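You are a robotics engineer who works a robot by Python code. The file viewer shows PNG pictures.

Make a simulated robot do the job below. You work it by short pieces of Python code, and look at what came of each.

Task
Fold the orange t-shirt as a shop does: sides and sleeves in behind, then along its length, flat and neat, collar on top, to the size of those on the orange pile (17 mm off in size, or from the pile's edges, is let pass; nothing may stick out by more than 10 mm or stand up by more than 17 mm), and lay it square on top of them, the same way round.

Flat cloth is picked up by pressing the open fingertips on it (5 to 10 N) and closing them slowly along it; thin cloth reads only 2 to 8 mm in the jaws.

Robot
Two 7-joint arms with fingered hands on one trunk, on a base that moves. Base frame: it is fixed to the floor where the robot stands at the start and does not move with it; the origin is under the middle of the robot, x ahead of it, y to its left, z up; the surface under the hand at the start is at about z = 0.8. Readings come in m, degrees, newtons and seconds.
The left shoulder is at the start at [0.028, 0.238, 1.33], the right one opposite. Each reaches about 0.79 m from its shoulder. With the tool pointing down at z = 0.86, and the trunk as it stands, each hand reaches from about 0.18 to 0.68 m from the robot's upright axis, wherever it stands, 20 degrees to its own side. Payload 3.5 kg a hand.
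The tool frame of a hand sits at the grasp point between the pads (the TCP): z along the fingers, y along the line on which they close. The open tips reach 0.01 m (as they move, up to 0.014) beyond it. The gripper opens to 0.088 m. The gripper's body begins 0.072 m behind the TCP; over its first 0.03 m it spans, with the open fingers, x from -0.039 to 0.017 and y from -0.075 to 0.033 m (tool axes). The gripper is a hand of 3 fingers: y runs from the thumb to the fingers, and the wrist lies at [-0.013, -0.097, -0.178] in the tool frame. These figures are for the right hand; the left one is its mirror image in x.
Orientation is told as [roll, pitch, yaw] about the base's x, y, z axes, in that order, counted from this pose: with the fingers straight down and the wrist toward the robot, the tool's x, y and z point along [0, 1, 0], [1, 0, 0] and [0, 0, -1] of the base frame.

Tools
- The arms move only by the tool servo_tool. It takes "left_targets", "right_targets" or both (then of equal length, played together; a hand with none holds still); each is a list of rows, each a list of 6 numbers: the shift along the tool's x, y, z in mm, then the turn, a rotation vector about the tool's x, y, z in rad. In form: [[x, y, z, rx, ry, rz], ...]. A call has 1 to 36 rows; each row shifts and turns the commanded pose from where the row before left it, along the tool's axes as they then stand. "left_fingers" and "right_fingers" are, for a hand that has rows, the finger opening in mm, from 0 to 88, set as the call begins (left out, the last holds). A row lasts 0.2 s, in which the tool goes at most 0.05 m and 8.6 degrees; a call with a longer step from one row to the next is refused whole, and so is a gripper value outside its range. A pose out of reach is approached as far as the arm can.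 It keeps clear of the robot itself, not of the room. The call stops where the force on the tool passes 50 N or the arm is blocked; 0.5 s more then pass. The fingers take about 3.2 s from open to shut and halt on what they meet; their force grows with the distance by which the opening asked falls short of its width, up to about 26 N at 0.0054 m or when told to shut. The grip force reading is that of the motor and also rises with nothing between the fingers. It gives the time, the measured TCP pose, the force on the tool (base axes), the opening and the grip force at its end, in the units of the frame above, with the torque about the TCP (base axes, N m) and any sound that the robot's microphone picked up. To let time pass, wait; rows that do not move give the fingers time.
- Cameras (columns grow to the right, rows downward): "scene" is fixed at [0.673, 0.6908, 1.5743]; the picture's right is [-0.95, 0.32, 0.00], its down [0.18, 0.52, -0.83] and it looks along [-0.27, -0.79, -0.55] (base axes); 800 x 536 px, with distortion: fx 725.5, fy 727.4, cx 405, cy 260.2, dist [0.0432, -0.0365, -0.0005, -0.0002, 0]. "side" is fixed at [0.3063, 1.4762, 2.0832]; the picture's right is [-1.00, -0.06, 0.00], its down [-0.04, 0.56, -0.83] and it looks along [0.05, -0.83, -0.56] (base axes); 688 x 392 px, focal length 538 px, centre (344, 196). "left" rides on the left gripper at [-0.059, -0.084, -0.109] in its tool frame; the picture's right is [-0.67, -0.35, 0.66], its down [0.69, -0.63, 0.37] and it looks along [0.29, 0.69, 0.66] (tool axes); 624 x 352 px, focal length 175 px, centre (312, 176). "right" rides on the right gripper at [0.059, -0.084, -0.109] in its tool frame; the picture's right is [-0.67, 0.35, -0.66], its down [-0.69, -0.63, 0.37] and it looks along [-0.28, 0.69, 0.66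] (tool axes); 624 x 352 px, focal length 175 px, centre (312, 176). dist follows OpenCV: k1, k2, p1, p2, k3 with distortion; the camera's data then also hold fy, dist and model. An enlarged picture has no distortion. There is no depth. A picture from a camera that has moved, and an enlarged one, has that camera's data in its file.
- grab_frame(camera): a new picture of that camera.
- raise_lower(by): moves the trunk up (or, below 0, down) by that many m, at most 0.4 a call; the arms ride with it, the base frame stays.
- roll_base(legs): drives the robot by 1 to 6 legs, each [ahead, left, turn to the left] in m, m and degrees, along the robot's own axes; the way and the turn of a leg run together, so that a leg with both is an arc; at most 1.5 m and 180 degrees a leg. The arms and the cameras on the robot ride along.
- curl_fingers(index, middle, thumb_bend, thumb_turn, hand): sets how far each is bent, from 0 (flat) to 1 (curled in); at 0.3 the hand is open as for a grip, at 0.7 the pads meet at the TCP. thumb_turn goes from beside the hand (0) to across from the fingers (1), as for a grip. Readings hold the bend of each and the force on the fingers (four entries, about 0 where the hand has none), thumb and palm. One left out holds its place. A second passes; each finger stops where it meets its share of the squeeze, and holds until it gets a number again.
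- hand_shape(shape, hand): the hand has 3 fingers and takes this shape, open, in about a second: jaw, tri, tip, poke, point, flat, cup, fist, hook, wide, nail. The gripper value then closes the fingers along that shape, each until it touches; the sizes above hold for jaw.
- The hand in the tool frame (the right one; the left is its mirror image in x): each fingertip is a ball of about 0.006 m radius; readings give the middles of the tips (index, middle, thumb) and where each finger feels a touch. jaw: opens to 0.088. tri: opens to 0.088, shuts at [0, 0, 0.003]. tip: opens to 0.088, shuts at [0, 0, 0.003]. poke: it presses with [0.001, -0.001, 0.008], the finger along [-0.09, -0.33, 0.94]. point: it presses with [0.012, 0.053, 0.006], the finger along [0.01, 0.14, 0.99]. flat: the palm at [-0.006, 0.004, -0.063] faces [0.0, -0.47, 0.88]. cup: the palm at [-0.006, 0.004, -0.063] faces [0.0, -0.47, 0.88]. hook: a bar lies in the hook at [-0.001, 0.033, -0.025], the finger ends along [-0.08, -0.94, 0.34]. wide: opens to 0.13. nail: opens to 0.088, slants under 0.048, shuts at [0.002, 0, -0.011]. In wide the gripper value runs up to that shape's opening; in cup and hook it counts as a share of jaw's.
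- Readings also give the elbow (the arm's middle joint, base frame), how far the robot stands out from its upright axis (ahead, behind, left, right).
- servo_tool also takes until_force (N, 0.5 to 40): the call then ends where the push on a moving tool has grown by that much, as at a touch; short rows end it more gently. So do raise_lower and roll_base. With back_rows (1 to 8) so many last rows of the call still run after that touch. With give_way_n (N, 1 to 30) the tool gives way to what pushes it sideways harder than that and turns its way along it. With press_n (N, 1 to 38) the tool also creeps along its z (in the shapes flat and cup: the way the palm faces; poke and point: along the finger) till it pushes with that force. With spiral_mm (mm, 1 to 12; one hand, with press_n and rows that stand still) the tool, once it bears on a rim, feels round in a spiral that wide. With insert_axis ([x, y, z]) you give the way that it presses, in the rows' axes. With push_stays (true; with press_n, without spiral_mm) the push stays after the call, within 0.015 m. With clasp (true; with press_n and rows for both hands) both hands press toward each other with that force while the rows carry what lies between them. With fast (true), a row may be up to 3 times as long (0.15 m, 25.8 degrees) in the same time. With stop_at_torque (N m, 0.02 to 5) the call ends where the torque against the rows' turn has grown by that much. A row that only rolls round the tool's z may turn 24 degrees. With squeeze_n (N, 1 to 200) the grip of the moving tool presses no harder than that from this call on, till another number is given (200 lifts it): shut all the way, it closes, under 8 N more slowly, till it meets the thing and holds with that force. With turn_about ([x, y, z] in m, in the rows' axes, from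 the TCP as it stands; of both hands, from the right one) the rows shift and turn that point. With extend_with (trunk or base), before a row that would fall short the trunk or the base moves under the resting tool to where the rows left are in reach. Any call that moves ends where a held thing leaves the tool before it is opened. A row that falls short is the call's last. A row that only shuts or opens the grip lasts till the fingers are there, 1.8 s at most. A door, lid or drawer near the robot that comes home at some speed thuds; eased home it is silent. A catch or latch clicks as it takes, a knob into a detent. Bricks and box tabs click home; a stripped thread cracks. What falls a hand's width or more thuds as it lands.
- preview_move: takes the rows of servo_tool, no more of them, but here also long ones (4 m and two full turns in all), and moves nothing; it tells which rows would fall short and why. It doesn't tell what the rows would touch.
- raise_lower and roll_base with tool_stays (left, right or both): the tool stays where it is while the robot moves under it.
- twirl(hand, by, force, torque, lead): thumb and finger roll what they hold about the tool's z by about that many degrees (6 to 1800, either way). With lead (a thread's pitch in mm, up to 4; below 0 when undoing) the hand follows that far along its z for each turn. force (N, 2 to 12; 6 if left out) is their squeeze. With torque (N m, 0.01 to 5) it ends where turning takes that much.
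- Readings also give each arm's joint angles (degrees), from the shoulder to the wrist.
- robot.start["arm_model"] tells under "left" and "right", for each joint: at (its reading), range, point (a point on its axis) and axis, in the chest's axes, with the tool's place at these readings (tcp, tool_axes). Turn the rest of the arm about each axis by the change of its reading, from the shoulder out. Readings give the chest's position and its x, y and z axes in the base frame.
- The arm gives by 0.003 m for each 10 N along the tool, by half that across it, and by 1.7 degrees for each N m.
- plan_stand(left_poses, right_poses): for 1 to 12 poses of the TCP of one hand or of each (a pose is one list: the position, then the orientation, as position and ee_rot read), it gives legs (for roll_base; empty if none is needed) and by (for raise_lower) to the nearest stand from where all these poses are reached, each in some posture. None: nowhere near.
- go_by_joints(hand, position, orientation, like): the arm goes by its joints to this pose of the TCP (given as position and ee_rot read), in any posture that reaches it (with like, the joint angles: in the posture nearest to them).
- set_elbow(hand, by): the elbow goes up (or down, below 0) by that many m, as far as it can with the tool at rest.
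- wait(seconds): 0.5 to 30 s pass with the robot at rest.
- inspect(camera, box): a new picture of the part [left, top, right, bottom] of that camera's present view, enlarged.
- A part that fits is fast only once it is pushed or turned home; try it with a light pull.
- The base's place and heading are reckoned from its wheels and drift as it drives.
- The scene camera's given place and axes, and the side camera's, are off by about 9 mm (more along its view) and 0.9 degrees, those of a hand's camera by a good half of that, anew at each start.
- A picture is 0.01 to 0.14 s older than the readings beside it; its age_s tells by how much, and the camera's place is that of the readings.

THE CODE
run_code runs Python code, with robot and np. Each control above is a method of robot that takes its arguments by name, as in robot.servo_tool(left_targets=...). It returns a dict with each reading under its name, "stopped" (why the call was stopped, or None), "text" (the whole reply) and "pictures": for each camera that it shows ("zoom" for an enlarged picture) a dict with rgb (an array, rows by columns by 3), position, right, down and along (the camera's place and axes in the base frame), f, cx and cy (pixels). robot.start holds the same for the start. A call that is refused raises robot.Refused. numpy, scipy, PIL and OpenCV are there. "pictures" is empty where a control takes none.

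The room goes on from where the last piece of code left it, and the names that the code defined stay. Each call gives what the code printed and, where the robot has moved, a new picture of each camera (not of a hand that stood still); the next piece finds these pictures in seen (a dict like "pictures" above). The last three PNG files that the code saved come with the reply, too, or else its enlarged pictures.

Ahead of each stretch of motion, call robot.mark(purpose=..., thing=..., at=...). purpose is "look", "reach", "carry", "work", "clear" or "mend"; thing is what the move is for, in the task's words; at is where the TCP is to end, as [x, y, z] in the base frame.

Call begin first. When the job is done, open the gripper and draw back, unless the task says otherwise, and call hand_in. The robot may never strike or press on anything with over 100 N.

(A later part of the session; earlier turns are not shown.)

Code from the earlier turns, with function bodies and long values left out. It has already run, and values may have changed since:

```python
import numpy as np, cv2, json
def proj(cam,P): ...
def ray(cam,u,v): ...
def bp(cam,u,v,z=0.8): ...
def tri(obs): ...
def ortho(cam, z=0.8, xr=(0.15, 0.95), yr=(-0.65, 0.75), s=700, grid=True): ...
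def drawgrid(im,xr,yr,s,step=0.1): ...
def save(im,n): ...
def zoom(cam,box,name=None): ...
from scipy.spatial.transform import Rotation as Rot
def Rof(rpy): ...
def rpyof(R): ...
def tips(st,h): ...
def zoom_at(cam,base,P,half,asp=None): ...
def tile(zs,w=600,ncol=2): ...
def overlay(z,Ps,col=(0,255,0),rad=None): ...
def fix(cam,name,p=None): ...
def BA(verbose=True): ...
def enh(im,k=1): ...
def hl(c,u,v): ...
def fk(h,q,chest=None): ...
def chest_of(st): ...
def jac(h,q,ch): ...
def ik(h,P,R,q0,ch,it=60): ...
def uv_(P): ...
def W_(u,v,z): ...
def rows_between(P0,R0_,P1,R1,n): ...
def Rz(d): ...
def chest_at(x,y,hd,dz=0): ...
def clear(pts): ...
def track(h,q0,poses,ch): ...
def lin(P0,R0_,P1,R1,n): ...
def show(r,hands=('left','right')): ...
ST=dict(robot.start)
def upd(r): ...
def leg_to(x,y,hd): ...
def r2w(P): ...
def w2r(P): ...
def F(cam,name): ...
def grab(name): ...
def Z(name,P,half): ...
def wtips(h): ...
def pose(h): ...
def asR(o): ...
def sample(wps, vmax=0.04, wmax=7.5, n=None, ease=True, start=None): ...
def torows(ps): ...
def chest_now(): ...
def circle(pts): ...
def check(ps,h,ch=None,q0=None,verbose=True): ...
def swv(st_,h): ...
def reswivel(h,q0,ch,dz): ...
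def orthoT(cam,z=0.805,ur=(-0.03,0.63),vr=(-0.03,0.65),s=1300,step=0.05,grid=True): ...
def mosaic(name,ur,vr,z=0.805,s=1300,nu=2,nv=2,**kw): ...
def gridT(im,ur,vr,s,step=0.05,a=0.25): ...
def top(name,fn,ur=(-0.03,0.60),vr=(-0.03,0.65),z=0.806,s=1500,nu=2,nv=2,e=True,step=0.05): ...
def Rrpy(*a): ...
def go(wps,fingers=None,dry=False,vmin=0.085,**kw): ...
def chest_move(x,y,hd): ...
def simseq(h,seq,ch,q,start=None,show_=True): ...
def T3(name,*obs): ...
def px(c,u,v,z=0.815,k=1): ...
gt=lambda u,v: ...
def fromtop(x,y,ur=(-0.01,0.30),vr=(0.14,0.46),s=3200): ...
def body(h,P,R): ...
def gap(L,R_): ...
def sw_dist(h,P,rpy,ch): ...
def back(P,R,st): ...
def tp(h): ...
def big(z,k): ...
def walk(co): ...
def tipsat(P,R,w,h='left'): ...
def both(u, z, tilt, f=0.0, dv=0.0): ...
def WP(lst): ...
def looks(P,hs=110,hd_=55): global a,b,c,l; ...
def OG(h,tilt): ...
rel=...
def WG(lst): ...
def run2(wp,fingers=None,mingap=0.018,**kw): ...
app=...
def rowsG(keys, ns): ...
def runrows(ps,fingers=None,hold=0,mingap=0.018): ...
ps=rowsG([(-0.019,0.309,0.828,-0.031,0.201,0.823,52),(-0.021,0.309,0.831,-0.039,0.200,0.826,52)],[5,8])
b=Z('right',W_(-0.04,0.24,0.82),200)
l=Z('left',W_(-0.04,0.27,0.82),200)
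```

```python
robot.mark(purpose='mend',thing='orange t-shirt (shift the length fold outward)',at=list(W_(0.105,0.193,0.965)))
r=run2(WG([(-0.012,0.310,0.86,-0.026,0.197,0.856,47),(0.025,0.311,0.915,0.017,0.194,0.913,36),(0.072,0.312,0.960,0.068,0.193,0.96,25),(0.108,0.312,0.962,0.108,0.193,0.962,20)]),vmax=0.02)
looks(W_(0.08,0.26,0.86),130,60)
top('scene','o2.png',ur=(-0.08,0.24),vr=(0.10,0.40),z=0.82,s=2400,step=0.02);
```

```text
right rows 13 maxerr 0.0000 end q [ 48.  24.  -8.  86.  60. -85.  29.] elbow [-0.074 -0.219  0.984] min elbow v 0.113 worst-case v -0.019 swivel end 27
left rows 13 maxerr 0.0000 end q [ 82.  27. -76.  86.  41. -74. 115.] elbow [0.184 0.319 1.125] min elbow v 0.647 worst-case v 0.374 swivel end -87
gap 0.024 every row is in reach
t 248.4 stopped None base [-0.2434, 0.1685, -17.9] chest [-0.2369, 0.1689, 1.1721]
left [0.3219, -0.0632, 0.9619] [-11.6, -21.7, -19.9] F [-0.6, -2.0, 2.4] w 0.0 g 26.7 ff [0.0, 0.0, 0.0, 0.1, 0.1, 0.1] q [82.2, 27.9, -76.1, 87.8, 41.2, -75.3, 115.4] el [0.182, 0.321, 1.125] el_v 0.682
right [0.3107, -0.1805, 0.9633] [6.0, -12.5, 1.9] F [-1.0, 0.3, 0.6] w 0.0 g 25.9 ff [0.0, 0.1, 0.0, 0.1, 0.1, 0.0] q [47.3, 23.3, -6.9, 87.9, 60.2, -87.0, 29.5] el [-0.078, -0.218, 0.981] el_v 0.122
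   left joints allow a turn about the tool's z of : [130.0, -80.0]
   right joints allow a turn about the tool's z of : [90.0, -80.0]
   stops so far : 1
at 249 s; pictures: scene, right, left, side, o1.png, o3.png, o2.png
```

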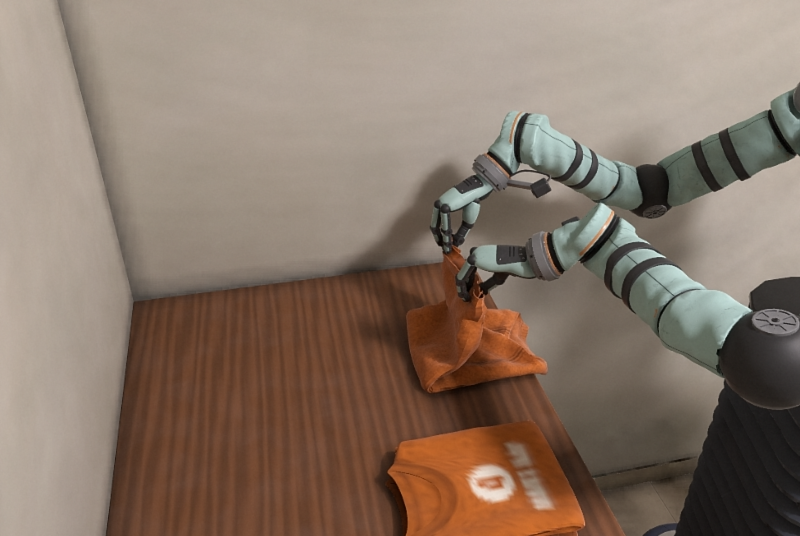

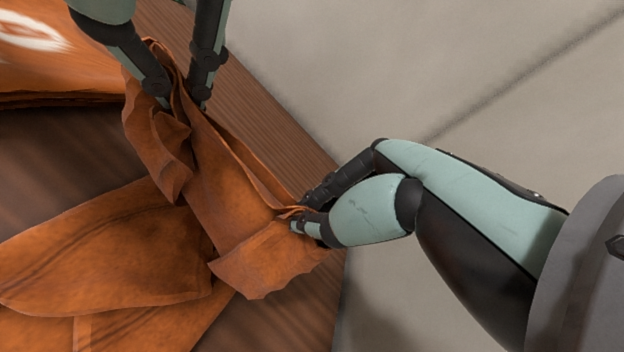

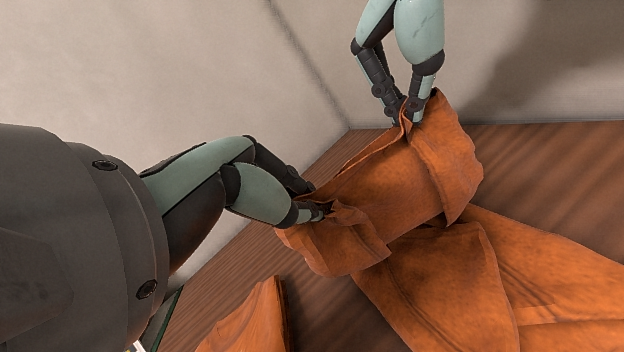

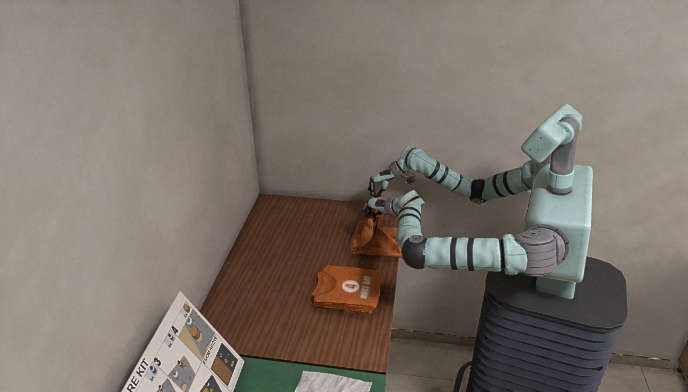

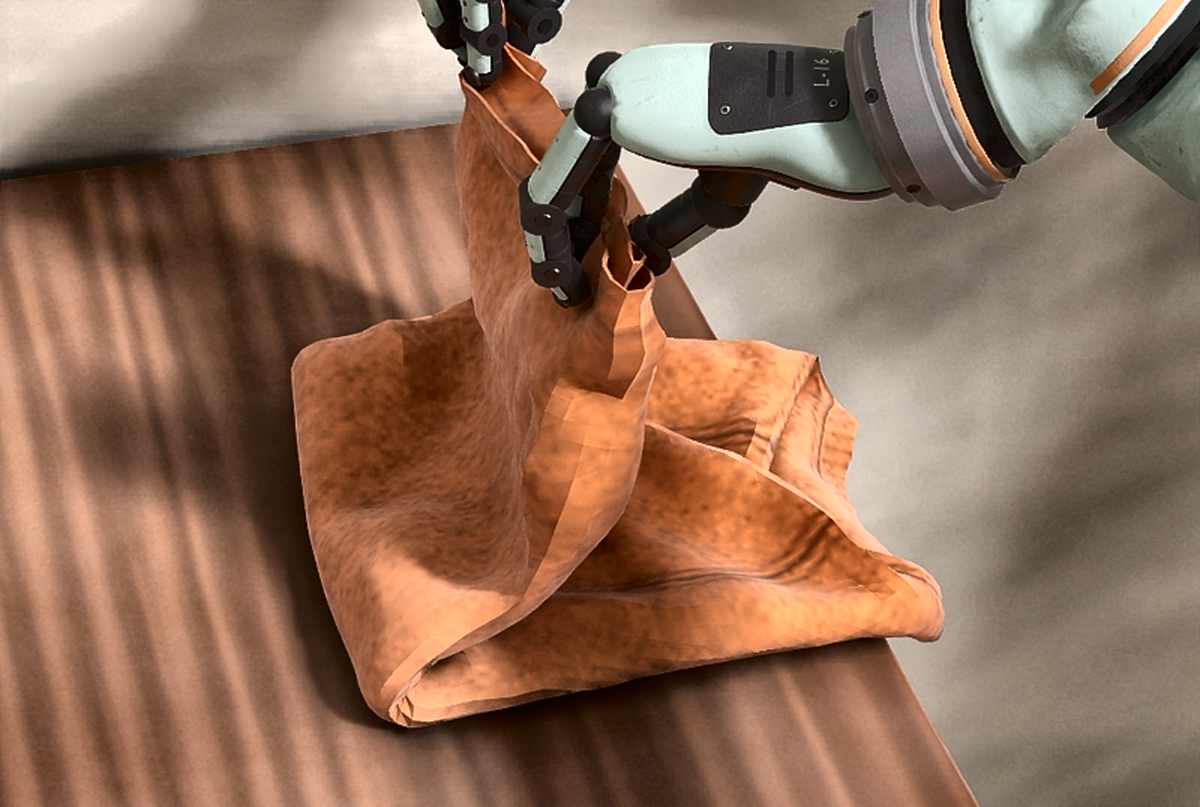

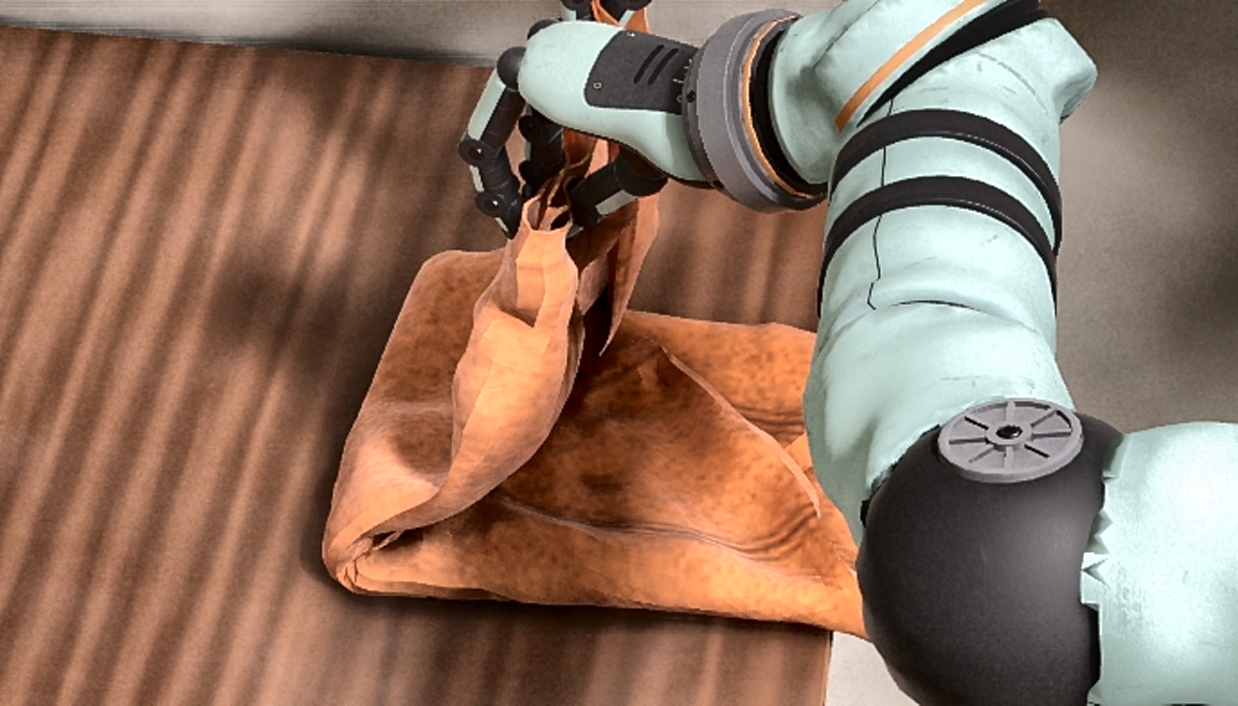

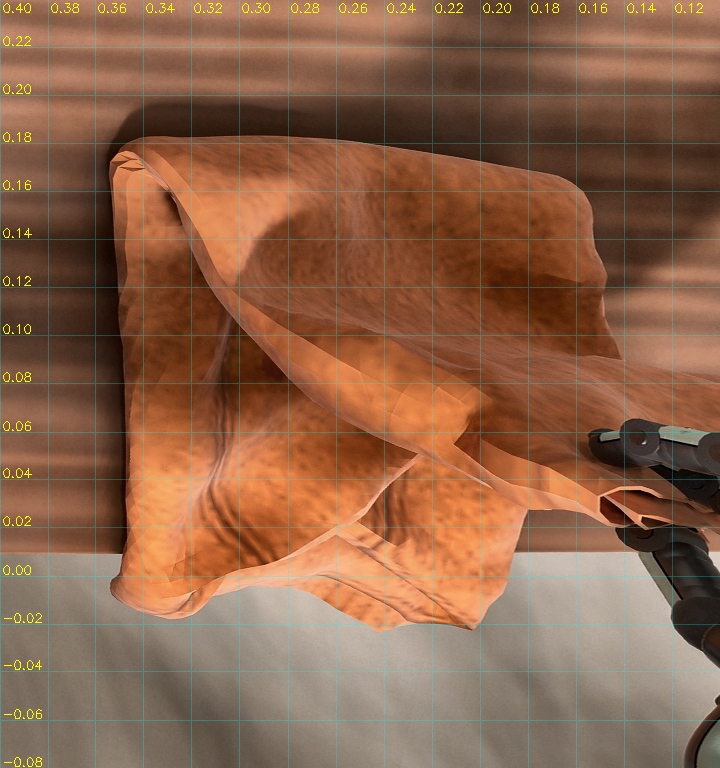

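```python
r=run2(WG([(0.114,0.312,0.972,0.118,0.193,0.988,18),(0.116,0.312,0.972,0.134,0.193,0.986,17)]),vmax=0.012)
looks(W_(0.10,0.26,0.87),130,60)
top('scene','o2.png',ur=(-0.08,0.24),vr=(0.10,0.40),z=0.82,s=2400,step=0.02);
```

```text
right rows 6 maxerr 0.0002 end q [ 56.  23.  -7.  77.  63. -89.  29.] elbow [-0.04  -0.213  1.015] min elbow v 0.123 worst-case v 0.022 swivel end 26
left rows 6 maxerr 0.0001 end q [ 84.  28. -75.  84.  47. -72. 111.] elbow [0.187 0.318 1.135] min elbow v 0.680 worst-case v 0.377 swivel end -88
gap 0.034 every row is in reach
t 250.3 stopped None base [-0.2434, 0.1685, -17.9] chest [-0.2365, 0.1689, 1.1721]
left [0.3293, -0.0641, 0.9722] [-12.6, -18.5, -19.5] F [0.3, -1.9, 1.5] w 0.0 g 25.7 ff [0.1, 0.0, 0.0, 0.0, 0.0, 0.0] q [83.8, 28.4, -74.7, 85.5, 46.8, -73.4, 111.6] el [0.183, 0.32, 1.135] el_v 0.681
right [0.3371, -0.1852, 0.9854] [6.4, -9.1, 1.5] F [0.3, 0.9, 1.5] w 0.0 g 26.4 ff [0.0, 0.1, 0.0, 0.0, 0.1, 0.0] q [55.8, 23.2, -7.2, 77.9, 62.7, -90.0, 30.0] el [-0.045, -0.215, 1.016] el_v 0.128
   left joints allow a turn about the tool's z of : [50.0, -70.0]
   right joints allow a turn about the tool's z of : [110.0, -60.0]
   stops so far : 1
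at 251 s; pictures: scene, right, left, side, o1.png, o3.png, o2.png
```

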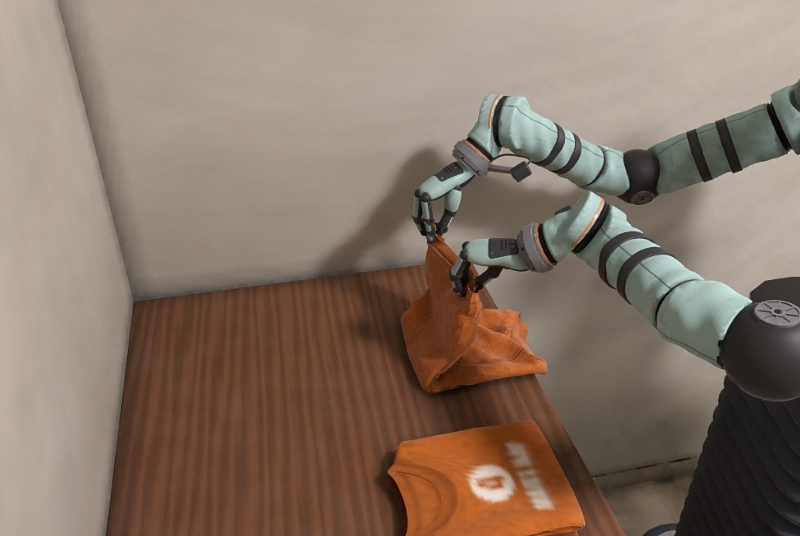

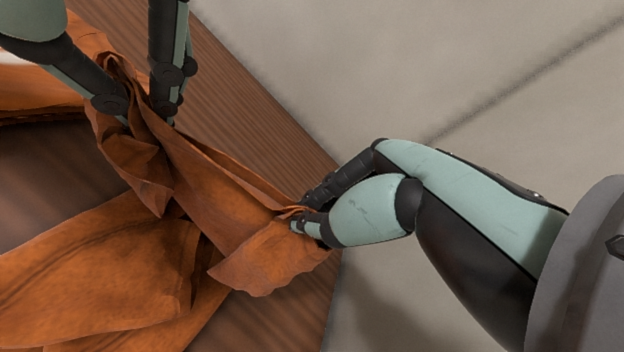

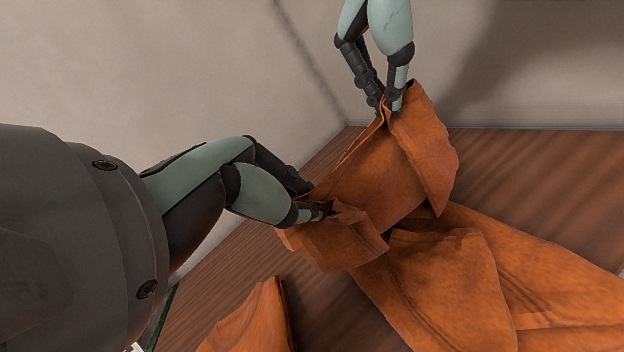

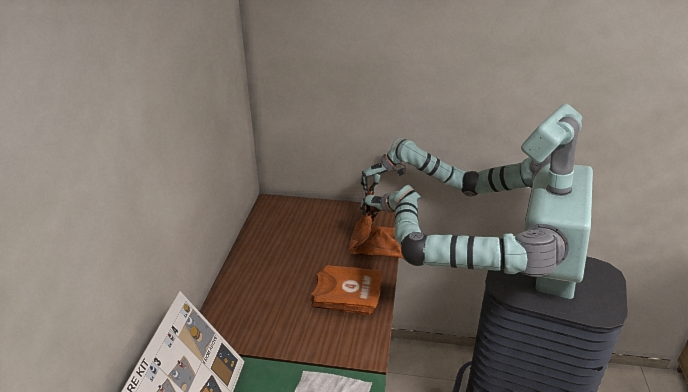

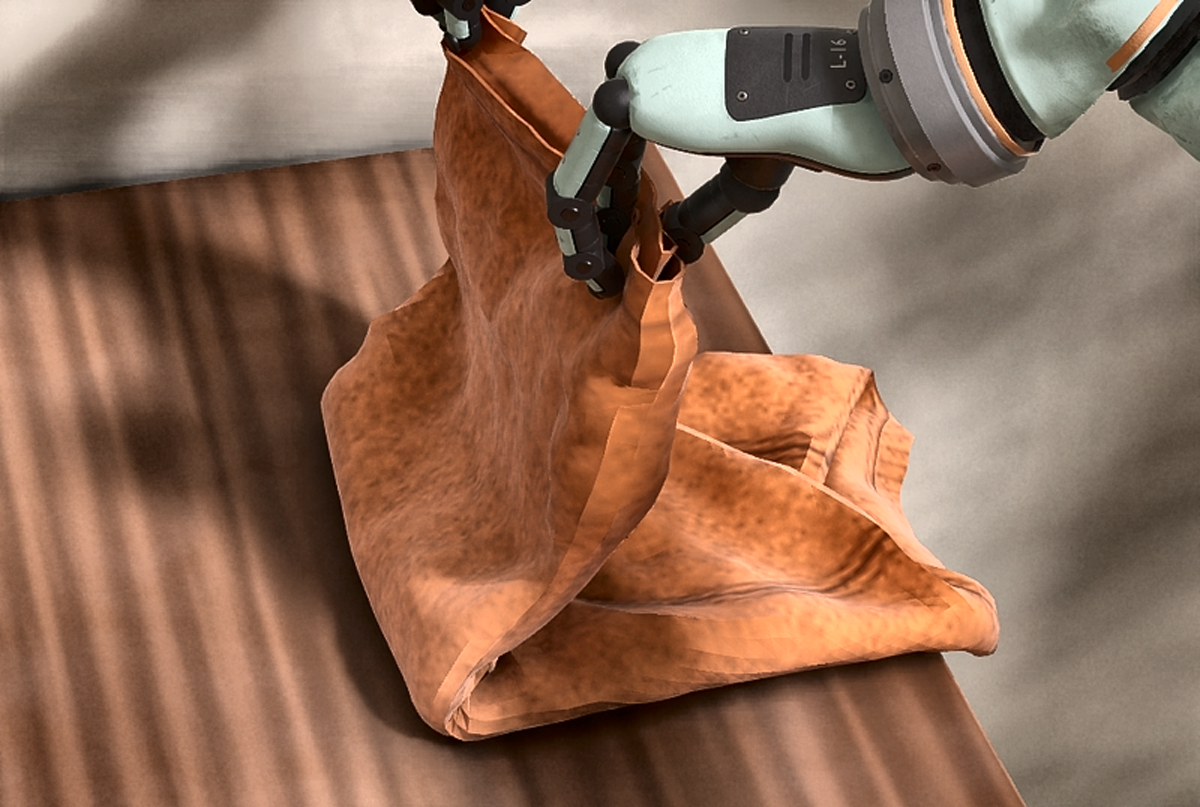

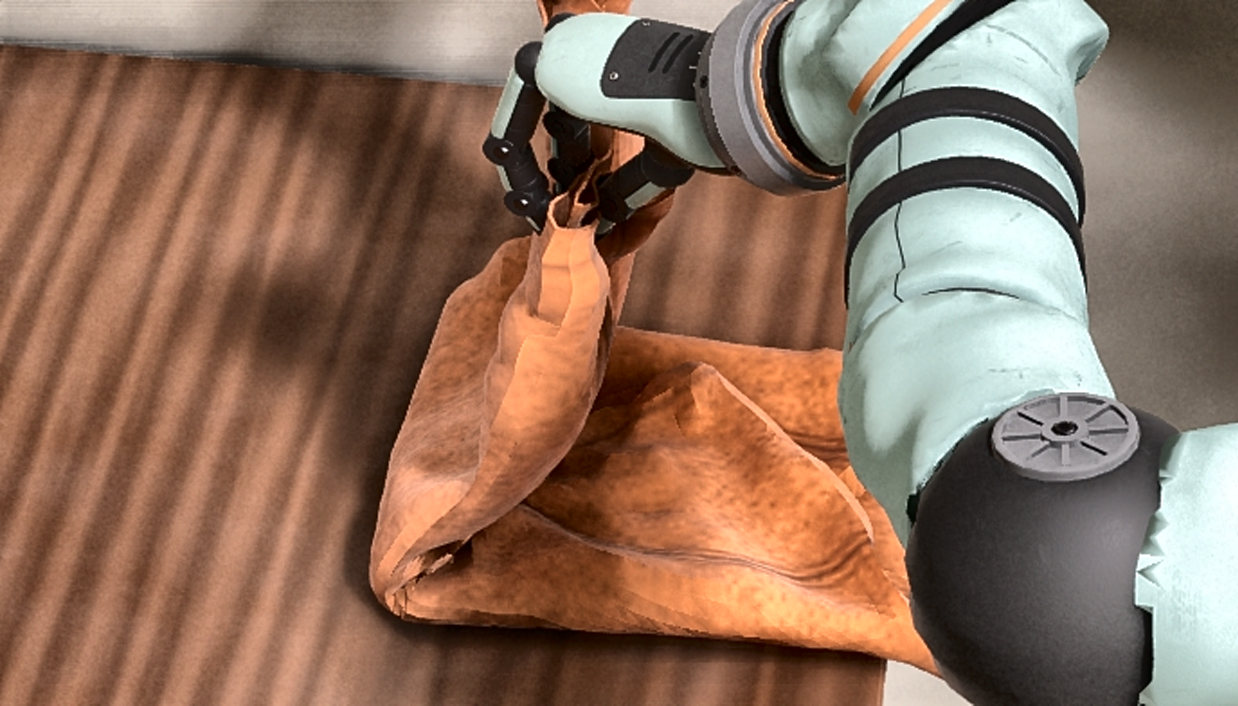

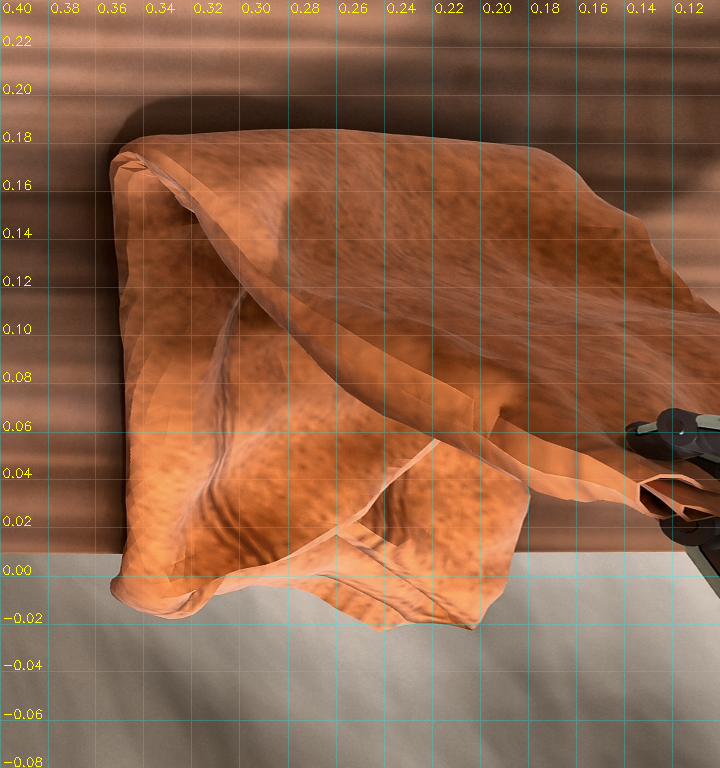

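```python
robot.mark(purpose='work',thing='orange t-shirt (lay the hem on the shoulders)',at=list(W_(-0.009,0.193,0.834)))
r=run2(WG([(0.088,0.312,0.945,0.098,0.193,0.953,26),(0.048,0.312,0.905,0.052,0.193,0.908,36),(0.013,0.312,0.866,0.014,0.193,0.866,45),(-0.008,0.312,0.838,-0.009,0.193,0.834,51)]),vmax=0.018)
looks(W_(0.06,0.26,0.83))
ims=[top(n,None,ur=(-0.08,0.2),vr=(0.12,0.38),z=0.82,s=2800,step=0.02) for n in ('scene','side')]
save(np.hstack(ims),'o3.png')
```

```text
right rows 14 maxerr 0.0000 end q [  6.  25. -12. 103.  45. -19. -10.] elbow [-0.28  -0.192  0.892] min elbow v 0.122 worst-case v -0.010 swivel end 33
left rows 14 maxerr 0.0000 end q [  61.   13.  -94.   86.   -4. -103.  142.] elbow [0.117 0.3   0.99 ] min elbow v 0.655 worst-case v 0.377 swivel end -78
gap 0.034 every row is in reach
t 253.8 stopped None base [-0.2434, 0.1685, -17.9] chest [-0.2384, 0.1689, 1.1714]
left [0.2049, -0.0533, 0.838] [0.7, -50.8, -27.4] F [3.9, -1.9, 2.7] w 0.0 g 26.0 ff [0.0, 0.0, 0.0, 0.1, 0.1, 0.1] q [60.8, 12.8, -94.2, 86.5, -3.5, -103.9, 142.0] el [0.114, 0.3, 0.991] el_v 0.655
right [0.1949, -0.1713, 0.8336] [2.2, -43.6, 3.2] F [-0.3, -0.2, -0.1] w 0.0 g 25.5 ff [0.1, 0.1, 0.1, 0.0, 0.1, 0.1] q [5.9, 24.4, -12.2, 103.7, 44.0, -19.1, -9.3] el [-0.285, -0.191, 0.89] el_v 0.131
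   left joints allow a turn about the tool's z of : [130.0, -60.0]
   right joints allow a turn about the tool's z of : [30.0, -260.0]
   stops so far : 1
at 254 s; pictures: scene, right, left, side, o1.png, o2.png, o3.png
```

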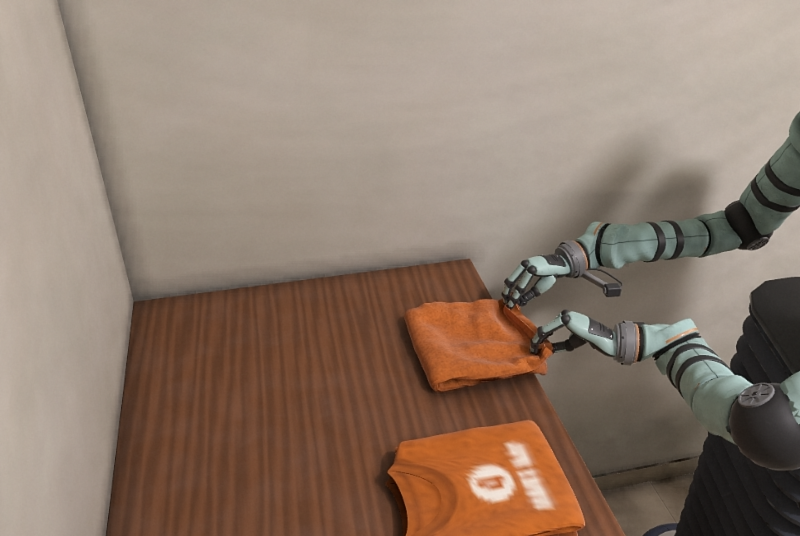

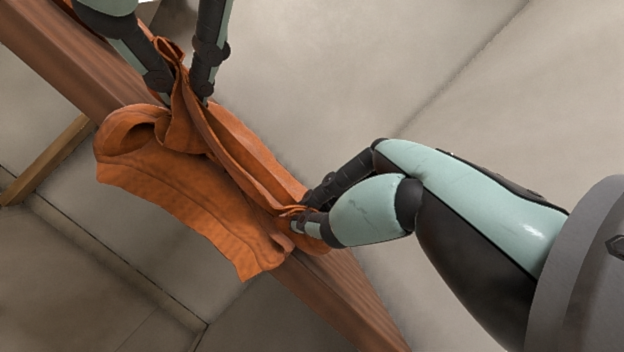

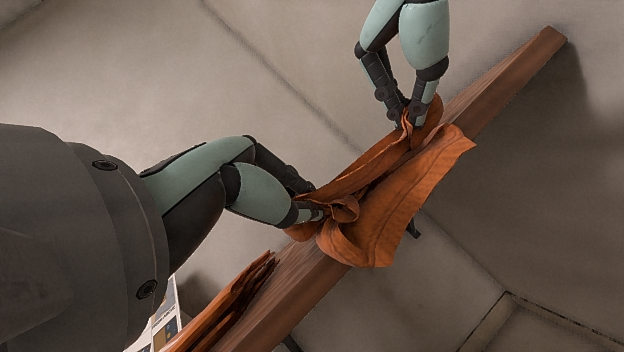

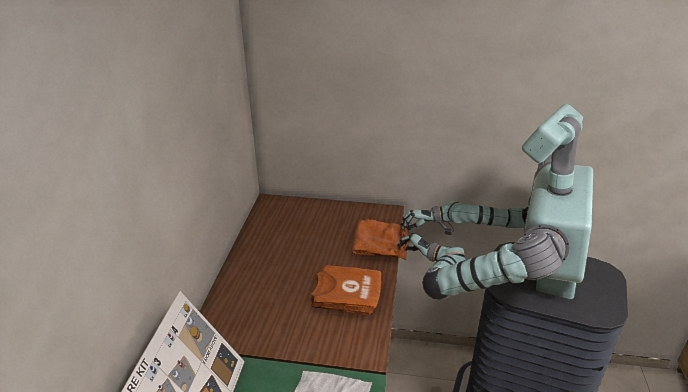

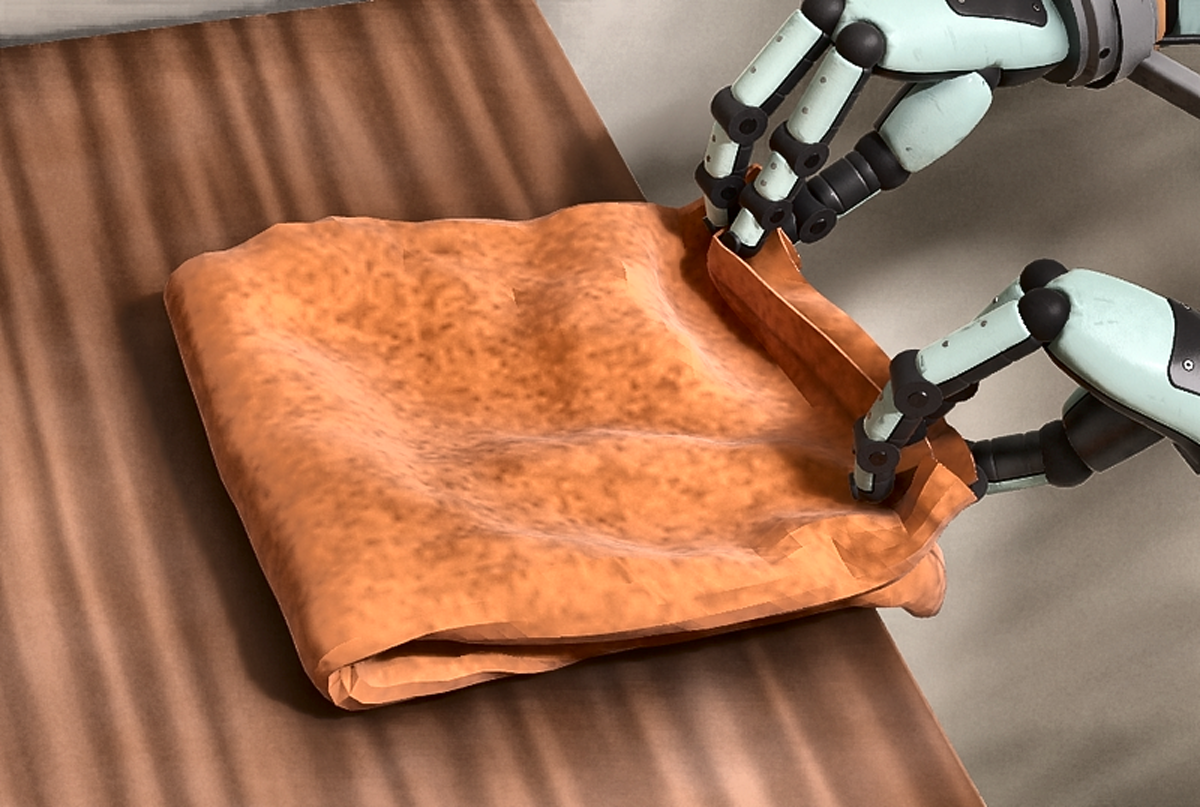

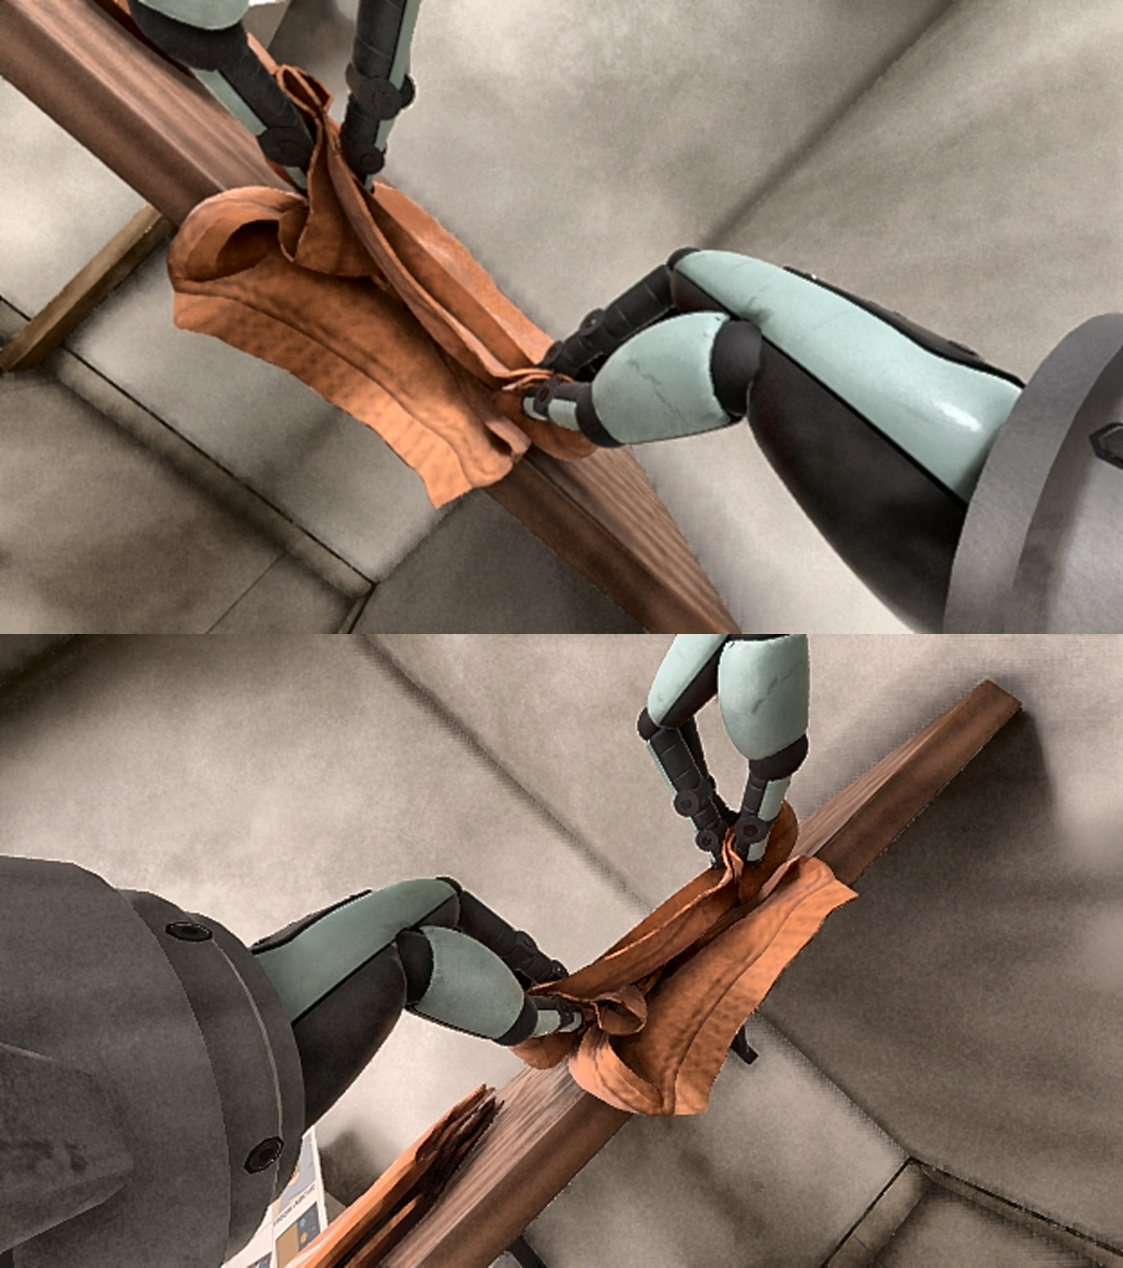

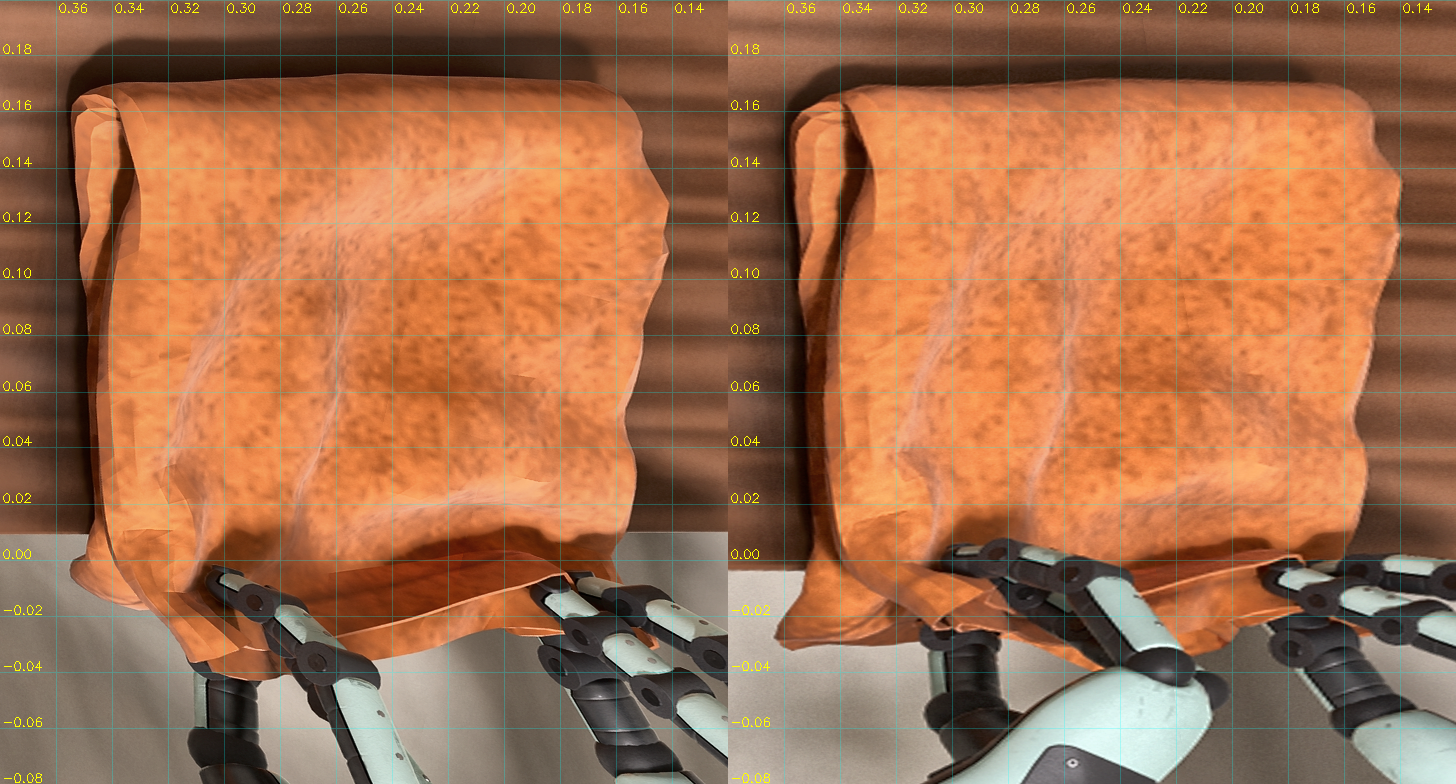

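```python
print(ST['clock'],tp('left'),tp('right'))
robot.mark(purpose='clear',thing='orange t-shirt (hem)',at=list(W_(-0.075,0.193,0.83)))
ps=rowsG([(-0.008,0.312,0.839,-0.009,0.193,0.835,51),(-0.016,0.312,0.841,-0.017,0.193,0.837,51),(-0.040,0.312,0.841,-0.041,0.193,0.837,51),(-0.066,0.312,0.836,-0.068,0.193,0.833,51),(-0.072,0.312,0.832,-0.075,0.193,0.829,51)],[3,2,3,2,1])
r=runrows(ps,{'left':18,'right':16})
mid=W_(-0.03,0.255,0.81)
b=Z('right',mid,150); l=Z('left',mid,150); a=Z('scene',W_(0.06,0.26,0.83),110); c=Z('side',W_(0.06,0.26,0.83),55)
save(np.vstack([big(b,2),big(l,2)]),'o2.png'); save(big(a,1.5),'o1.png'); save(big(c,1.8),'o3.png')
```

```text
253.8 [[-0.0084, 0.3063, 0.8369], [-0.0008, 0.3202, 0.8371], [-0.0115, 0.3142, 0.8289]] [[-0.0062, 0.1997, 0.8331], [-0.0051, 0.1855, 0.8293], [-0.0129, 0.1939, 0.8256]]
gap 0.033 elbow v 0.126 every row is in reach
t 256.4 stopped None base [-0.2434, 0.1685, -17.9] chest [-0.2389, 0.1689, 1.1714]
left [0.142, -0.0484, 0.8321] [0.7, -50.8, -27.4] F [2.7, -3.2, 0.3] w 0.019 g 0.1 ff [0.0, 0.1, 0.0, 0.1, 0.0, 0.0] q [54.2, 9.5, -94.6, 91.1, -5.2, -112.9, 141.0] el [0.086, 0.3, 0.961] el_v 0.653
right [0.1288, -0.1672, 0.8289] [1.1, -43.1, 4.3] F [0.7, 0.7, -1.2] w 0.0182 g 0.1 ff [0.1, 0.0, 0.1, 0.0, 0.0, 0.0] q [-5.4, 28.4, -12.1, 113.4, 43.4, -16.4, -9.9] el [-0.35, -0.192, 0.901] el_v 0.125
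   left joints allow a turn about the tool's z of : [110.0, -50.0]
   right joints allow a turn about the tool's z of : [30.0, -150.0]
   stops so far : 1
at 257 s; pictures: scene, right, left, side, o2.png, o1.png, o3.png
```

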